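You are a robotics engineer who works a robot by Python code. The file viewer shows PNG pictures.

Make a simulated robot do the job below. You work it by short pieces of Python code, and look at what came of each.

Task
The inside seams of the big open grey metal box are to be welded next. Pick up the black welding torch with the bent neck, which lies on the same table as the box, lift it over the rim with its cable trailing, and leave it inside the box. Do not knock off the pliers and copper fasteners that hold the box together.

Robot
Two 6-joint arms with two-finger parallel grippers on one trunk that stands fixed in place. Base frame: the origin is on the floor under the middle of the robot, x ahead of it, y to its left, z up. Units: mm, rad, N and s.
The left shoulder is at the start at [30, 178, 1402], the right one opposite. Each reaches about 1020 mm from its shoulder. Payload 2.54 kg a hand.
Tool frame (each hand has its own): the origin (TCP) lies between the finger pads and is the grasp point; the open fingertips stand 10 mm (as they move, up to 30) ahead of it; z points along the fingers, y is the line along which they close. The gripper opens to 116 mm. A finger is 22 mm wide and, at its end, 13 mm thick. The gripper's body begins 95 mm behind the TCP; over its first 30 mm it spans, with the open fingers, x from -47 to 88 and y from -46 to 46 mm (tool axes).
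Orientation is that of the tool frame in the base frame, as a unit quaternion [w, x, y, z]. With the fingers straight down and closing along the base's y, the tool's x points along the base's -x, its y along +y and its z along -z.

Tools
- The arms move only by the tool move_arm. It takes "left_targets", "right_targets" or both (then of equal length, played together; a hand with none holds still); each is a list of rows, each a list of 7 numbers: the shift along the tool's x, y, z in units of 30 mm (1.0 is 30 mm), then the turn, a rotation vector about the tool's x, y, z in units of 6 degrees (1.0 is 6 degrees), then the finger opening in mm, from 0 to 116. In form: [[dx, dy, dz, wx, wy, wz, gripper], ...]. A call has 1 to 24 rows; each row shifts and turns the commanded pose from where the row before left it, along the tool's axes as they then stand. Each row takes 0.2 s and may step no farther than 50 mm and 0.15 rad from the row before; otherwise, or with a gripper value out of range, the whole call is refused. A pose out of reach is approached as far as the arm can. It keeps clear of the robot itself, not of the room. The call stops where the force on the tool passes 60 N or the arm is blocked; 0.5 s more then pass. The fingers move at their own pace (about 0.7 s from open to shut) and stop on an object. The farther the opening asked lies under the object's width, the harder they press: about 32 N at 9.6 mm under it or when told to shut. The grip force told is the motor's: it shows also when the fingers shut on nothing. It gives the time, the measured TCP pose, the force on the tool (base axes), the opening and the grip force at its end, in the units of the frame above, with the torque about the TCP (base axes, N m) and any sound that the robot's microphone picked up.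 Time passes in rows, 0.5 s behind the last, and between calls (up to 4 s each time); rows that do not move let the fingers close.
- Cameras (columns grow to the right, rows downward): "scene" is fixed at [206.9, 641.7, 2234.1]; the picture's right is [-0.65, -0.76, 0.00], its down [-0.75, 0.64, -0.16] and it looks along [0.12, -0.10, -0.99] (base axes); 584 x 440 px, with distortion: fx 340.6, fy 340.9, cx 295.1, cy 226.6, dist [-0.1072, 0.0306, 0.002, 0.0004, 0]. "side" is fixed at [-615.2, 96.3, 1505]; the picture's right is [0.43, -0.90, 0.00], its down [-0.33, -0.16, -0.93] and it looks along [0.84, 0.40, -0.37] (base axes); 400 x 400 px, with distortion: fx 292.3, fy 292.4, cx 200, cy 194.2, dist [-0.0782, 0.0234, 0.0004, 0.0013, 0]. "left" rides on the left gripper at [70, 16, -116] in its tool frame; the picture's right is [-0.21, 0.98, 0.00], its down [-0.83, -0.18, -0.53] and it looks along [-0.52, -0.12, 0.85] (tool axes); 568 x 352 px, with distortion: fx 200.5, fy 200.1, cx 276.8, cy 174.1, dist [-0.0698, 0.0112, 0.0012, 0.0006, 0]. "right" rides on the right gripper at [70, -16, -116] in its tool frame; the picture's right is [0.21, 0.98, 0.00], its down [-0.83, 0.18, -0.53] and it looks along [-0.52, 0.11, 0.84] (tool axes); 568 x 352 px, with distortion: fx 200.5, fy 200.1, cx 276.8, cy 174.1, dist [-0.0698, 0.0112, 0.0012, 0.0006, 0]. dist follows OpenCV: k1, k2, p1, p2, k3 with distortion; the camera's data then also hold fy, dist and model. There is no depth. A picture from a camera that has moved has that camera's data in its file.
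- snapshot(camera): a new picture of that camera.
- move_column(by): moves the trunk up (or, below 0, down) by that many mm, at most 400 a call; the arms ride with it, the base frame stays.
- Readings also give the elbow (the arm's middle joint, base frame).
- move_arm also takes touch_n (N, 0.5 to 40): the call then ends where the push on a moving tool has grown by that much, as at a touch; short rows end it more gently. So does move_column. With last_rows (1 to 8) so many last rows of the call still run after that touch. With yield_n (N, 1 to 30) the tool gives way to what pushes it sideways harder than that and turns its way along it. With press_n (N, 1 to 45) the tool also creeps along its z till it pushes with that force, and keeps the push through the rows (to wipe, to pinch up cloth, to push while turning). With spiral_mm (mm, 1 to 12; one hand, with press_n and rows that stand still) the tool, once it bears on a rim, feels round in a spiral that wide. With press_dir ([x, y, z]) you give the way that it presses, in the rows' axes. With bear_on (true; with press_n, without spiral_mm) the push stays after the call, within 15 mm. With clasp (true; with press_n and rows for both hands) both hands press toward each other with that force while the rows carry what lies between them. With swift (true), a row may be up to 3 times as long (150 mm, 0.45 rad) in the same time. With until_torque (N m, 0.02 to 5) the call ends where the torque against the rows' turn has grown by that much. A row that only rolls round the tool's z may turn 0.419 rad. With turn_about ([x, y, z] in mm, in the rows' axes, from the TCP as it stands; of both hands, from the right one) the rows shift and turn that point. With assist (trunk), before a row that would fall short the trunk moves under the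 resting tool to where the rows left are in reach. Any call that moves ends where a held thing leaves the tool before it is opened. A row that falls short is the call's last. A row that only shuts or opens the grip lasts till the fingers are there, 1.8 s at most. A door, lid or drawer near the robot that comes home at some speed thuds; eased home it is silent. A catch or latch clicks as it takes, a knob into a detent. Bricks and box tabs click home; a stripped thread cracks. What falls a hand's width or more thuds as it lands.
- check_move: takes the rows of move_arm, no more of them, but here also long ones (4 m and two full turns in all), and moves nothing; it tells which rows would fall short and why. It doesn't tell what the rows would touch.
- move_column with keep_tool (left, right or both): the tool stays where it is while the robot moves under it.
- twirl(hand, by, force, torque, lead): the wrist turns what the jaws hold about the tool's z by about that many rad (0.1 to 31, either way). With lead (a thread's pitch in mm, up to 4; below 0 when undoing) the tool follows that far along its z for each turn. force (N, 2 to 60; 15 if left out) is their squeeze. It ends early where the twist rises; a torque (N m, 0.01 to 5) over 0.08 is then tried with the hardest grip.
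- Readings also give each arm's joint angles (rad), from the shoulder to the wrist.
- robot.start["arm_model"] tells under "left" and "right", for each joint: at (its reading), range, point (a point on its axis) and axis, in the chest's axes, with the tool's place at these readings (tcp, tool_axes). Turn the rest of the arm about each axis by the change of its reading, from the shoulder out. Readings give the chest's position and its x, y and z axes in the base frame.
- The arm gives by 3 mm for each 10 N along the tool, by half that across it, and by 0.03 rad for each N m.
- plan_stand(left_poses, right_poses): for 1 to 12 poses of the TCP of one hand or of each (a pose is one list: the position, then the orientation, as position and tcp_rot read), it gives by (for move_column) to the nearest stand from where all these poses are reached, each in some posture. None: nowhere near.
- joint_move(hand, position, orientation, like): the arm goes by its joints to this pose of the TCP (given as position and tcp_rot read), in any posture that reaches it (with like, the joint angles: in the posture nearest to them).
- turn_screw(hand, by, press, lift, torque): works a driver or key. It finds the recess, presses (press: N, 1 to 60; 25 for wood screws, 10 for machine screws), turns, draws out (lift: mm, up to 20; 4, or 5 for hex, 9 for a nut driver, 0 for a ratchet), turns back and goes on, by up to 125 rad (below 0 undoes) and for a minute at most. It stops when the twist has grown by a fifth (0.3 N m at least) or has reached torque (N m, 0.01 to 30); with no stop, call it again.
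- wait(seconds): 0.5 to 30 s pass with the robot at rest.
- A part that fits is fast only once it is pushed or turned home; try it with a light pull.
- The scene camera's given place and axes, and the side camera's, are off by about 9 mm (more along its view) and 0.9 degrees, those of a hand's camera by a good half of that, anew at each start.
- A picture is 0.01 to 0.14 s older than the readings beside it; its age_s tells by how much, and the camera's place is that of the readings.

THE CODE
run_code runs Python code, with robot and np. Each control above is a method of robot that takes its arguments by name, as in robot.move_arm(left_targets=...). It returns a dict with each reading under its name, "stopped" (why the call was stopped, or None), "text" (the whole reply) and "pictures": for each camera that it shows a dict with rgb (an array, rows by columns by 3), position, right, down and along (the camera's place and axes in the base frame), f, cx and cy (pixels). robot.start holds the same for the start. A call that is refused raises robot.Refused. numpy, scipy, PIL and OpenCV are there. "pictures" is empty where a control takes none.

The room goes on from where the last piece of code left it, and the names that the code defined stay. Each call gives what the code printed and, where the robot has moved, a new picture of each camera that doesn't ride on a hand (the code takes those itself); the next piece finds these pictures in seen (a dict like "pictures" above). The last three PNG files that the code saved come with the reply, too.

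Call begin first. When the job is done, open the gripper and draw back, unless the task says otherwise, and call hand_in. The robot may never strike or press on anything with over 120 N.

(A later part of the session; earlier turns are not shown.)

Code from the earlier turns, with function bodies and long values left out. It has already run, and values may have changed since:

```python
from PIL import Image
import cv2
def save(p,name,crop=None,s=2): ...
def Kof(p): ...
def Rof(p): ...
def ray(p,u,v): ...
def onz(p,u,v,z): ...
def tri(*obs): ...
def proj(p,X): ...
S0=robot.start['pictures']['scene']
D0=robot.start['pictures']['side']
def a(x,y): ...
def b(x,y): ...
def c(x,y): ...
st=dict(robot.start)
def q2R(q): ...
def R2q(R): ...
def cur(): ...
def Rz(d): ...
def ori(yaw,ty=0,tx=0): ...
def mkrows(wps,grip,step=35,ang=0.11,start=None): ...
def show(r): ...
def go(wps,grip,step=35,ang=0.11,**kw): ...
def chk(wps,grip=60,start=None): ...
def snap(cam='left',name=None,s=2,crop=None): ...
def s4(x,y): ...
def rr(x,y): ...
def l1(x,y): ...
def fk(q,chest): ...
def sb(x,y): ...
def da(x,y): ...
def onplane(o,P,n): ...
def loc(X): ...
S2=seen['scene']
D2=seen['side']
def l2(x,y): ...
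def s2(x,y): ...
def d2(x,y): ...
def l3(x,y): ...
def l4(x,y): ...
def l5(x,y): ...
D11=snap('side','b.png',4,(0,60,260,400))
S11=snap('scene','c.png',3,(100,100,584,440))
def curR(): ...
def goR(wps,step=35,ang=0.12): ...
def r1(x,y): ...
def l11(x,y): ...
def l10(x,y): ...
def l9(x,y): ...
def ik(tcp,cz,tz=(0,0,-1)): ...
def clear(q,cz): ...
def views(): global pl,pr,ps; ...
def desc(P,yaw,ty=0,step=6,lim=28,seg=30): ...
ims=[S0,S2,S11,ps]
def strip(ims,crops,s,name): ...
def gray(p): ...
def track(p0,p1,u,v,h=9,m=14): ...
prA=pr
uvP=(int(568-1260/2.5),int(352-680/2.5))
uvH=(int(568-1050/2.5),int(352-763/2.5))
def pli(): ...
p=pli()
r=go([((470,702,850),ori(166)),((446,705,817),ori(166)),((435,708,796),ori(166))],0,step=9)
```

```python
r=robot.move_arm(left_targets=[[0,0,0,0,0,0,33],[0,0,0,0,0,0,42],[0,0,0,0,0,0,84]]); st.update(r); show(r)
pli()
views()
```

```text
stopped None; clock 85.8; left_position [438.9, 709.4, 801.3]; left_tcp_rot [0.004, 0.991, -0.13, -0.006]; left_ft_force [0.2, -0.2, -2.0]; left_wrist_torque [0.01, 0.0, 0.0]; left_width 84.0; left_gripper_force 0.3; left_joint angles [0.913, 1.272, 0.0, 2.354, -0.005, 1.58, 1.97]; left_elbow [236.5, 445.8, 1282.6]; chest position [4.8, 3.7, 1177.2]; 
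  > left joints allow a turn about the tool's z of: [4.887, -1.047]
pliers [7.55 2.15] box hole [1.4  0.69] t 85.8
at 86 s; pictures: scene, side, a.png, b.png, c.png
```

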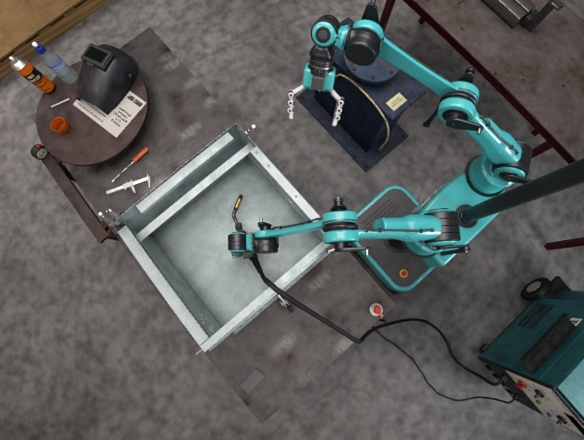

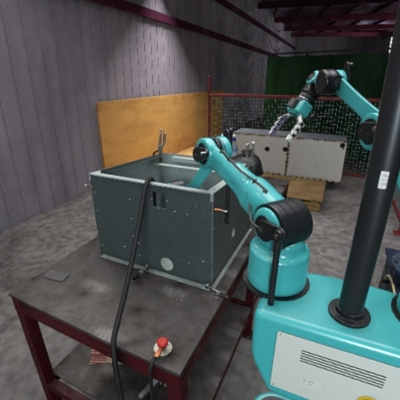

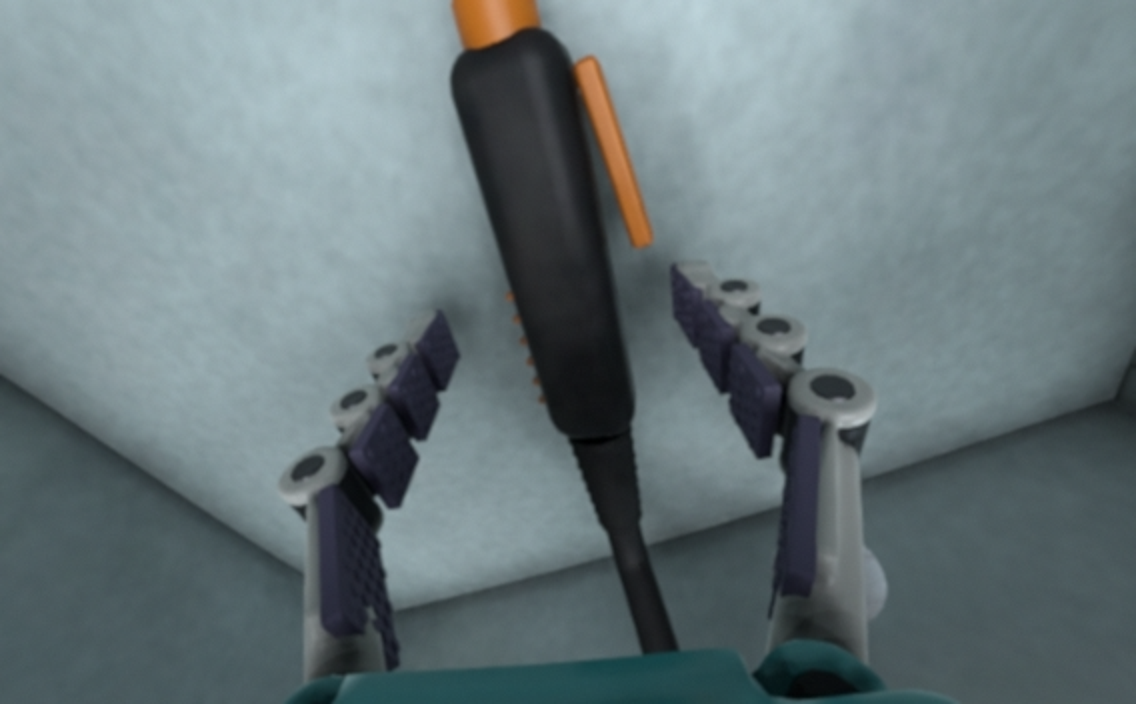

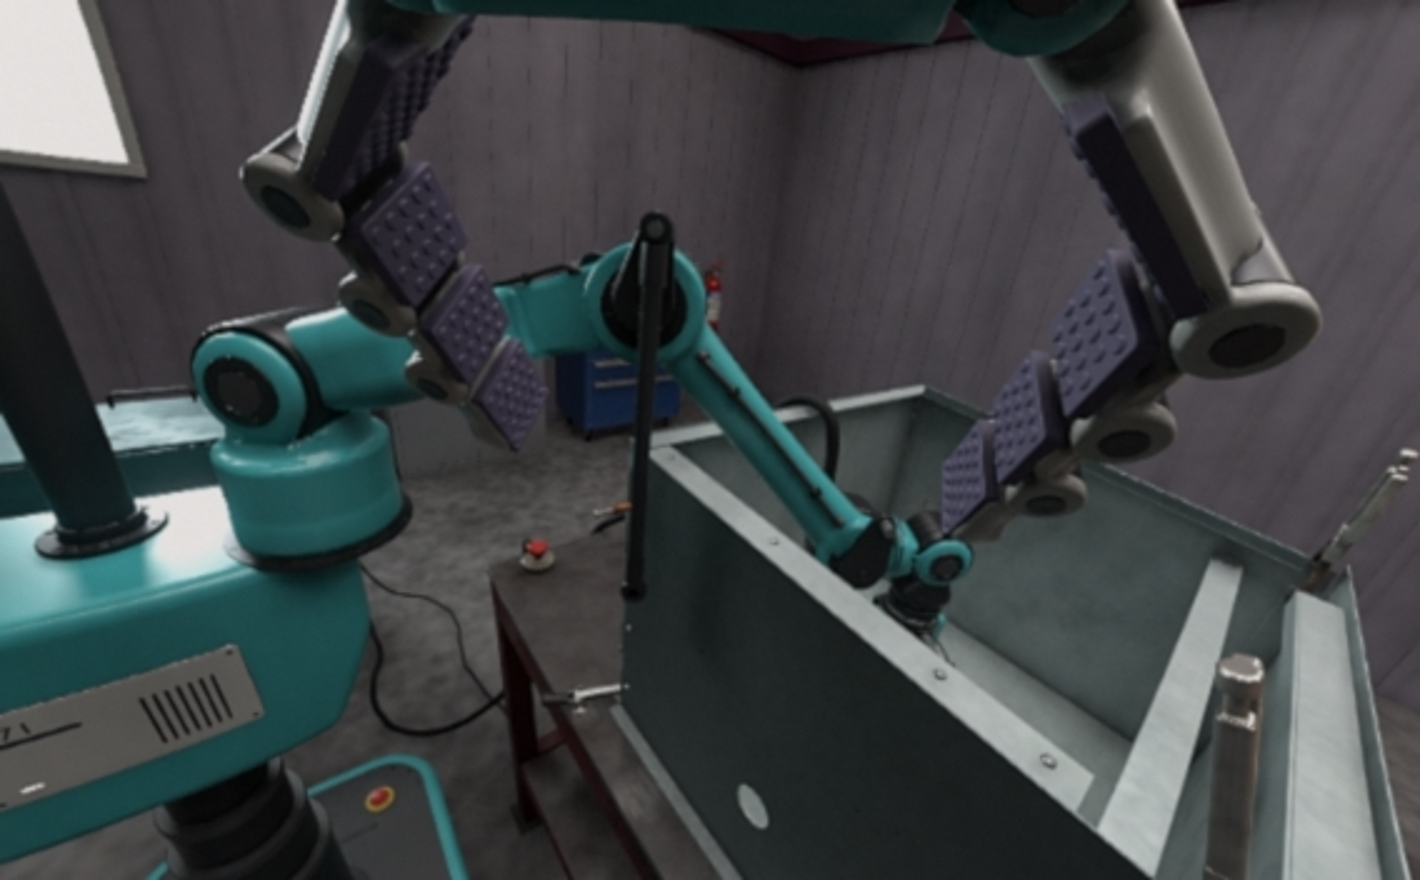

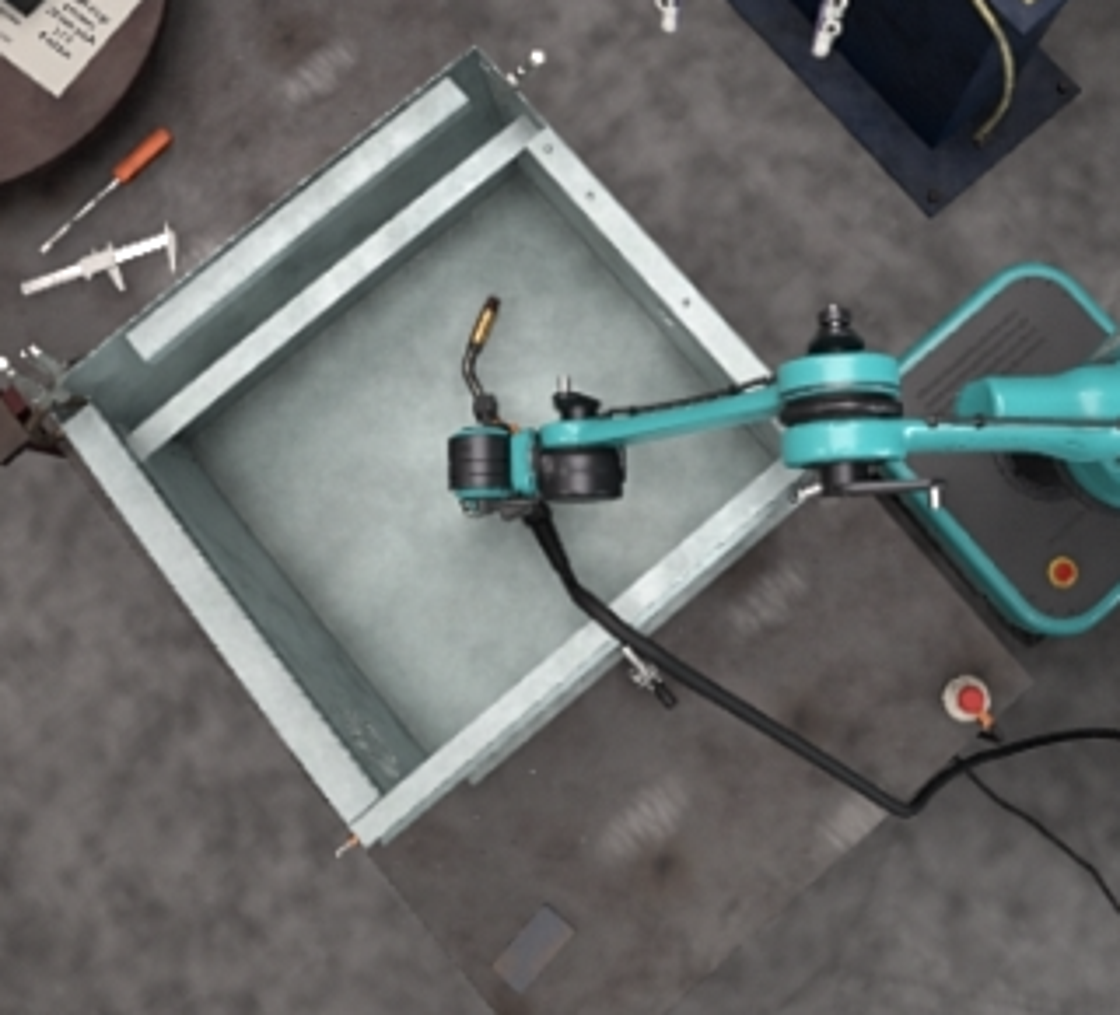

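```python
W=[((452,705,830),ori(165.5)),((478,699,890),ori(165.5)),((478,695,980),ori(165.5)),((435,695,1100),ori(165.5)),((405,690,1260),ori(165.5))]
for P,_ in W:
    q=ik(P,1177); print(P,clear(q,1177))
rows=mkrows(W[:1],84,16)+mkrows(W[1:],84,34,start=(np.array(W[0][0],float),W[0][1]))
print(len(rows))
r=robot.move_arm(left_targets=rows); st.update(r); show(r)
p=snap('right'); print('pliers',track(prA,p,*uvP,m=22),'hole',track(prA,p,*uvH))
views()
```

```text
(452, 705, 830) [ 33.  63. 102.  30.]
(478, 699, 890) [ 61.  56. 132.  37.]
(478, 695, 980) [119.  88. 184.  43.]
(435, 695, 1100) [210. 169. 254.  99.]
(405, 690, 1260) [308. 319. 287. 128.]
16
stopped None; clock 89.6; left_position [396.3, 681.5, 1242.3]; left_tcp_rot [-0.01, 0.992, -0.124, 0.004]; left_ft_force [-0.2, -0.2, -0.5]; left_wrist_torque [-0.02, -0.03, 0.01]; left_width 84.0; left_gripper_force 0.0; left_joint angles [0.941, 0.553, 0.0, 1.529, -0.002, 1.546, 1.95]; left_elbow [142.7, 327.9, 1477.5]; chest position [4.5, 3.3, 1177.2]; 
  > left joints allow a turn about the tool's z of: [4.887, -1.047]
pliers [7.11 2.24] hole [1.13 0.84]
at 90 s; pictures: scene, side, a.png, b.png, c.png
```

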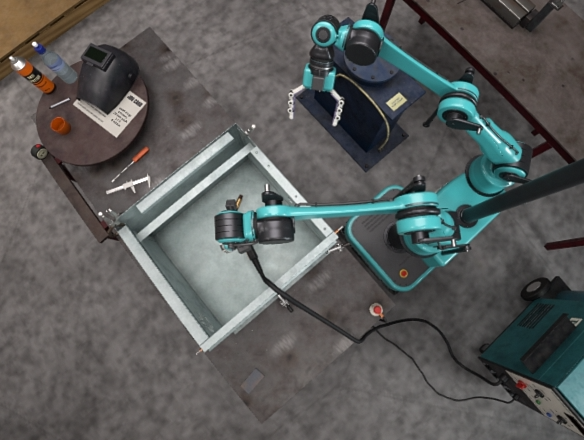

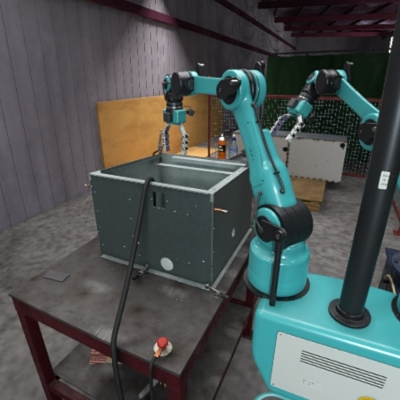

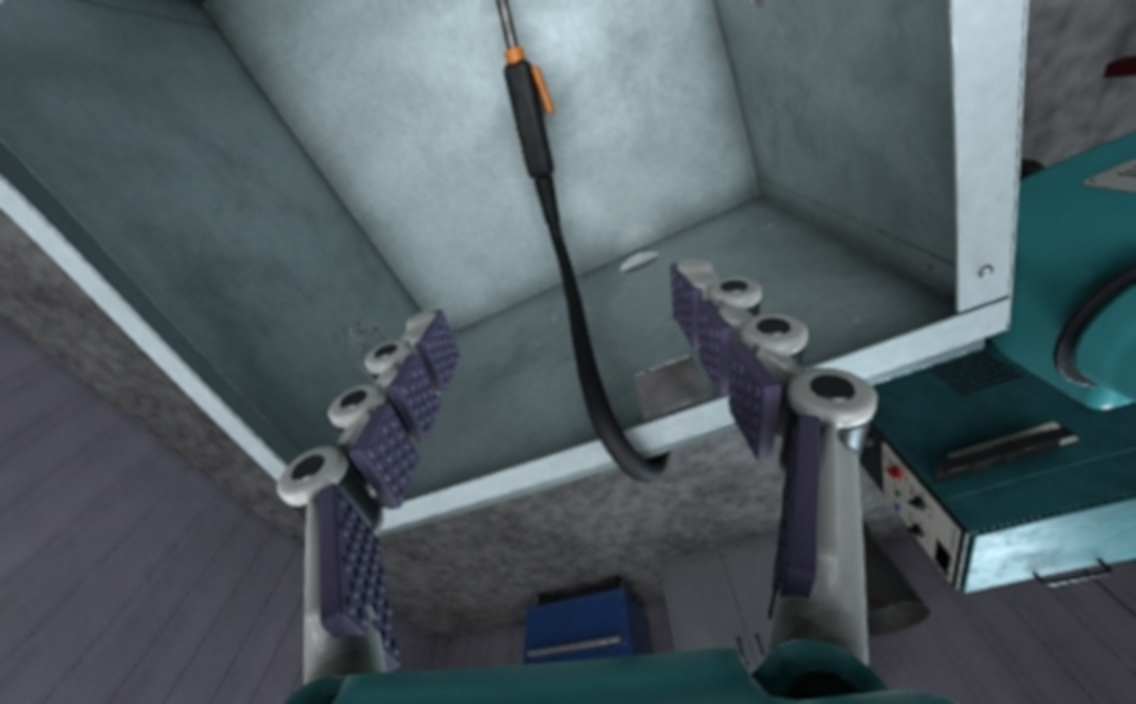

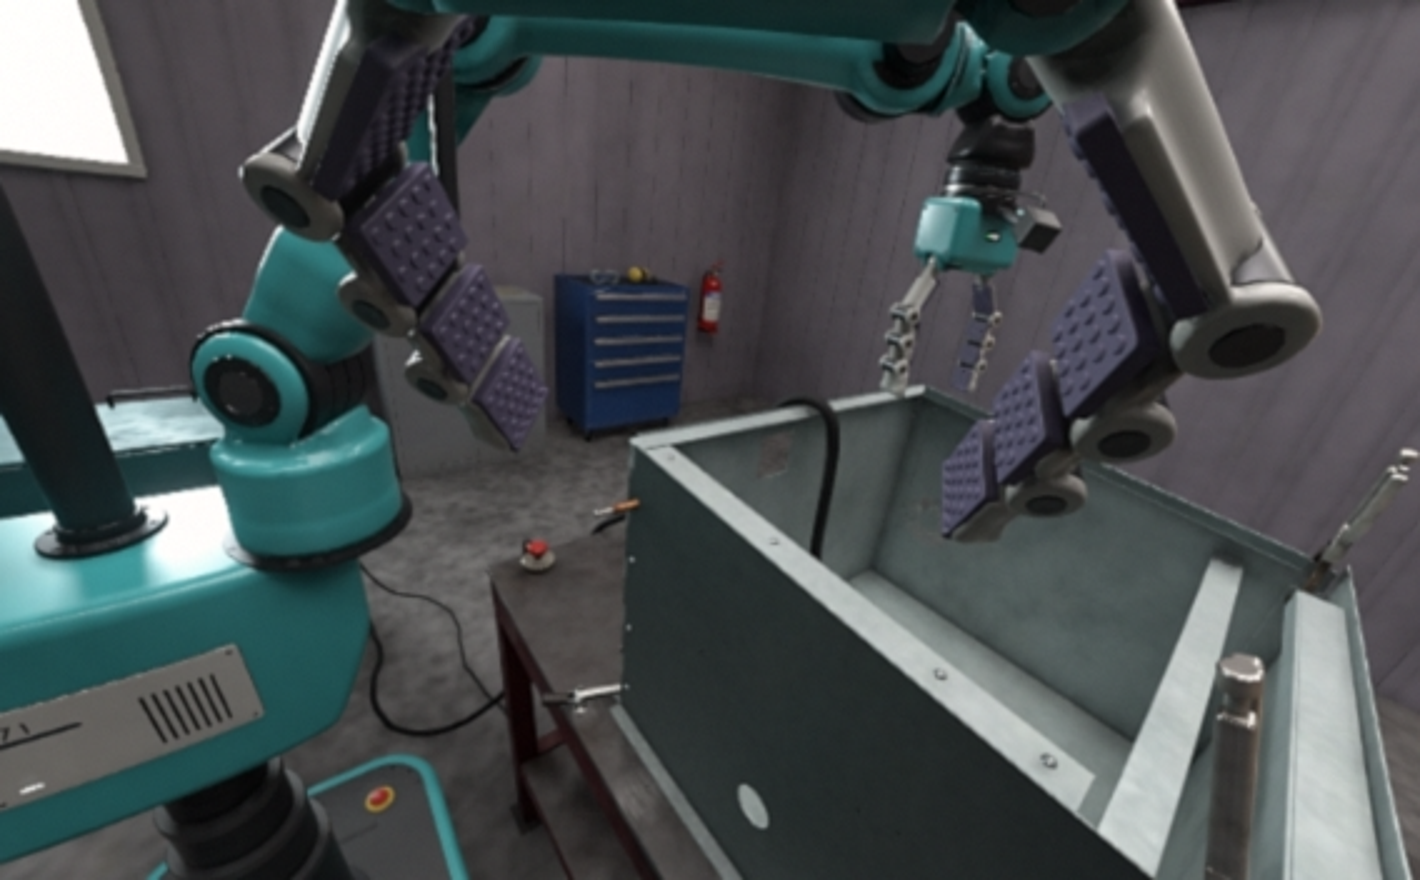

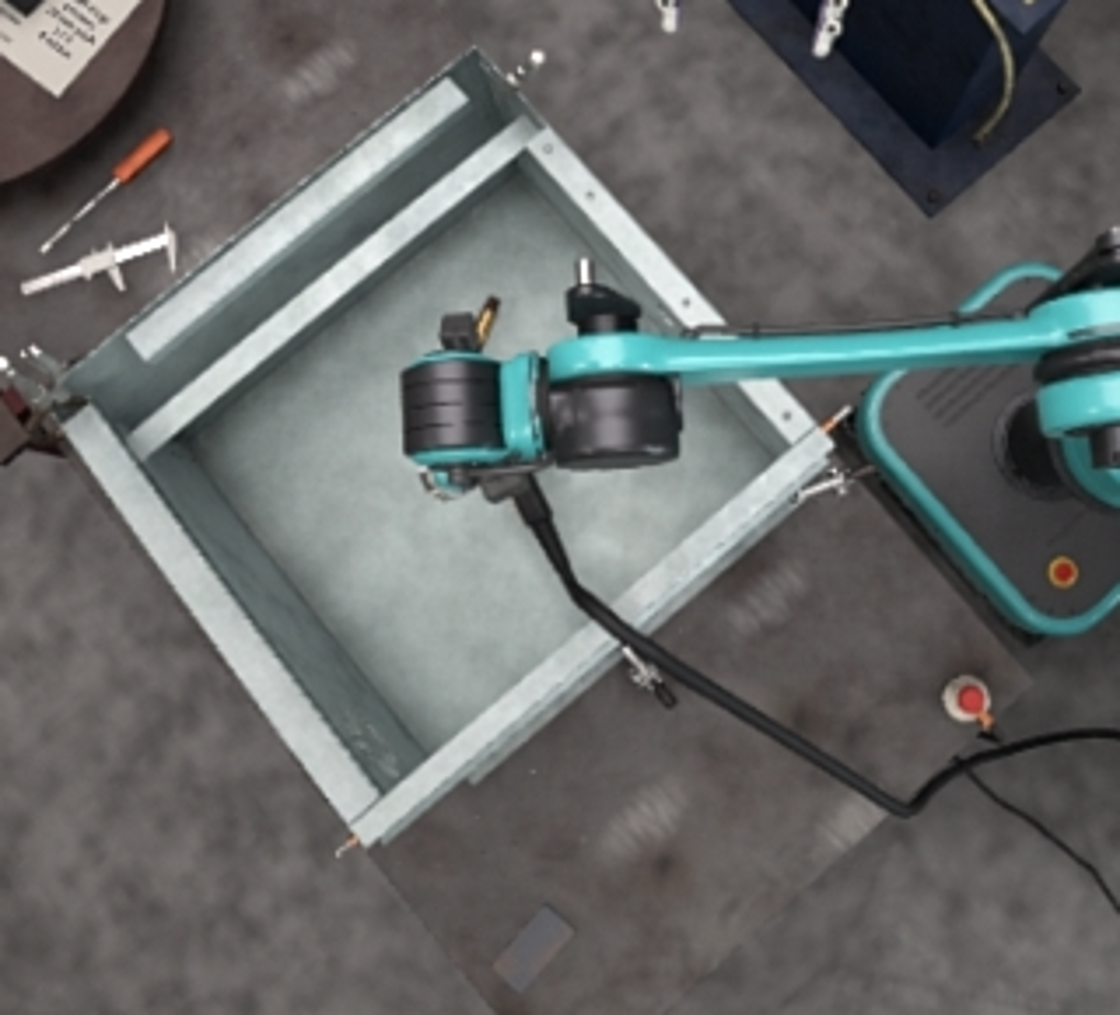

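```python
psA=ps
r=robot.move_column(by=130); st.update(r); show(r)
r=go([((60,600,1400),ori(90))],100,step=35,ang=0.13)
psB=snap('scene')
r=robot.wait(seconds=5); st.update(r); show(r)
psC=snap('scene'); pdC=snap('side')
for n,uv in dict(pliersR=(254,126),pliersL=(100,214),nozzle=(240,200),clecoR=(339,230),clecoL=(198,352),clampMid=(285,303),clampCorner=(335,248),plate=(252,381),ground=(376,310)).items():
    print(n,'since retreat',track(psA,psC,*uv,h=5,m=6),'in wait',track(psB,psC,*uv,h=5,m=6),'since start',track(S0,psC,*uv,h=5,m=6) if n!='nozzle' else '')
print('torch in wait',track(psB,psC,245,240,h=12,m=6))
save(psC,'a.png',(80,100,420,430),3.3)
strip([D0,pdC],[(70,120,280,380)],3,'b.png')
```

```text
stopped None; clock 92.0; left_position [396.1, 683.1, 1372.0]; left_tcp_rot [-0.011, 0.992, -0.124, 0.003]; left_ft_force [0.4, 0.7, -0.9]; left_wrist_torque [-0.01, -0.01, 0.03]; left_width 84.0; left_gripper_force 0.0; left_joint angles [0.942, 0.553, 0.0, 1.55, -0.003, 1.546, 1.95]; left_elbow [139.0, 329.4, 1613.7]; chest position [3.4, 3.4, 1313.6]; 
stopped None; clock 95.9; left_position [61.4, 599.6, 1400.7]; left_tcp_rot [-0.002, -0.706, 0.708, -0.003]; left_ft_force [-0.2, 0.0, 0.0]; left_wrist_torque [0.03, 0.0, 0.0]; left_width 99.8; left_gripper_force 0.2; left_joint angles [1.504, -0.012, 0.0, 1.677, 0.005, 1.576, 0.061]; left_elbow [30.9, 173.8, 1683.5]; chest position [2.9, 3.1, 1328.8]; 
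  > left joints allow a turn about the tool's z of: [2.967, -2.793]
stopped None; clock 100.9; left_position [61.5, 599.5, 1400.5]; left_tcp_rot [-0.002, -0.706, 0.708, -0.003]; left_ft_force [0.4, 0.4, 0.1]; left_wrist_torque [-0.03, 0.0, 0.02]; left_width 99.8; left_gripper_force 0.1; left_joint angles [1.504, -0.012, 0.0, 1.674, 0.005, 1.576, 0.061]; left_elbow [29.9, 174.2, 1682.6]; chest position [2.3, 1.4, 1327.4]; 
pliersR since retreat [ 0.05 -0.01] in wait [0.01 0.  ] since start [2.23 3.07]
pliersL since retreat [-0.03  0.  ] in wait [-0.03  0.01] since start [0.18 0.07]
nozzle since retreat [0.04 0.05] in wait [-0.    0.04] since start 
clecoR since retreat [-0.05  0.03] in wait [-0.04  0.05] since start [-0.06  0.04]
clecoL since retreat [ 0.08 -0.06] in wait [ 0.06 -0.07] since start [ 0.05 -0.06]
clampMid since retreat [ 0.06 -0.02] in wait [ 0.04 -0.01] since start [-0.07  0.23]
clampCorner since retreat [-0.04  0.  ] in wait [-0.03  0.  ] since start [-0.03 -0.  ]
plate since retreat [-0.05  0.03] in wait [-0.02  0.02] since start [-0.09 -0.03]
ground since retreat [-0.93 -7.  ] in wait [-0.16 -0.19] since start [-0.81  2.25]
torch in wait [ 0.   -0.02]
at 101 s; pictures: scene, side, a.png, b.png
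```

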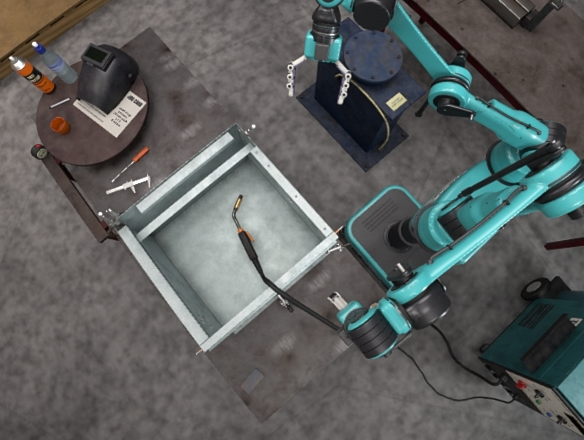

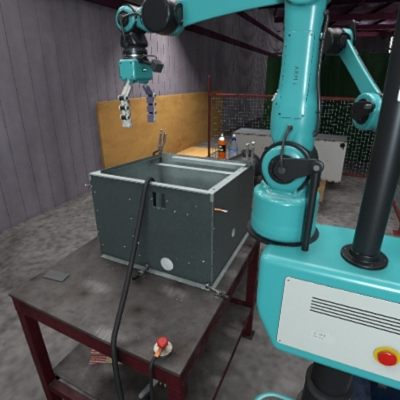

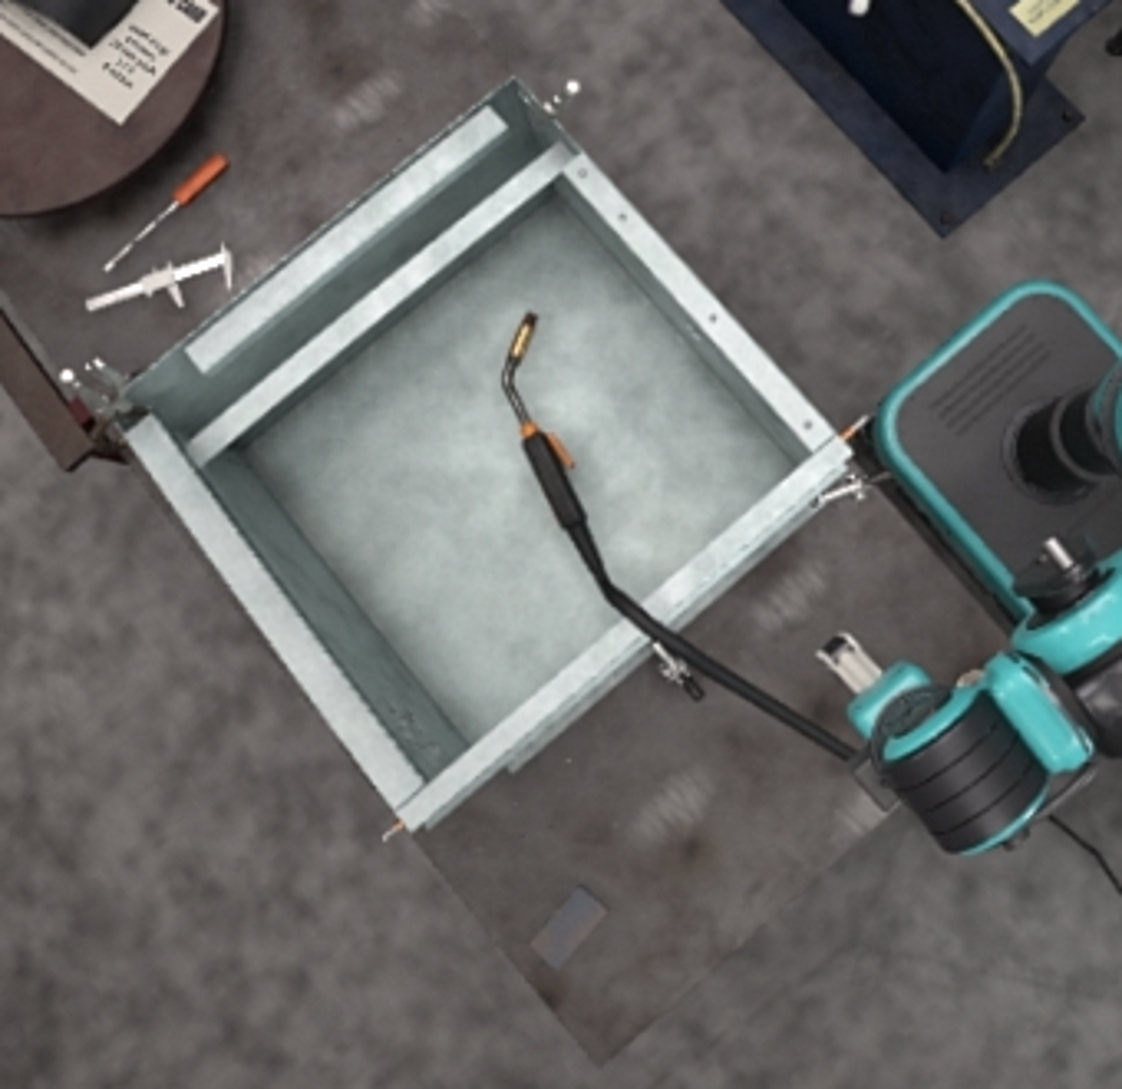

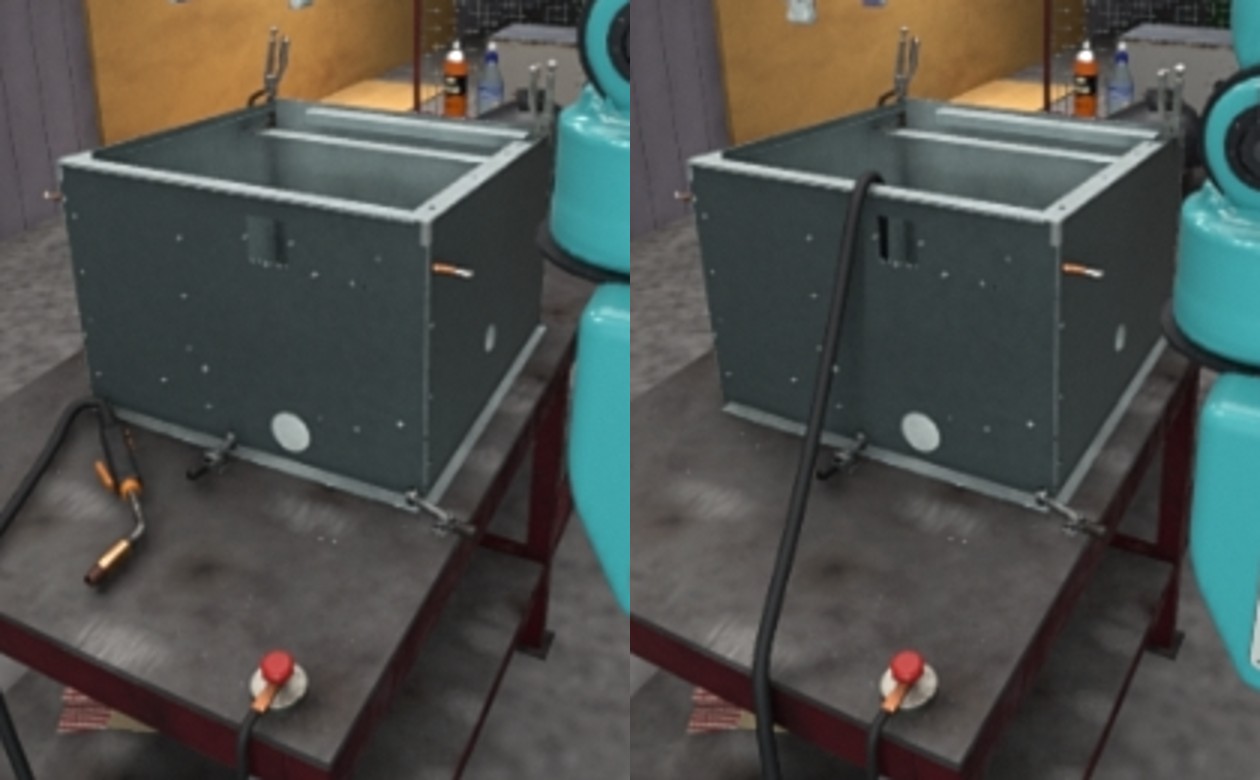

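Request:
hand_in()

```text
Handed in.
```

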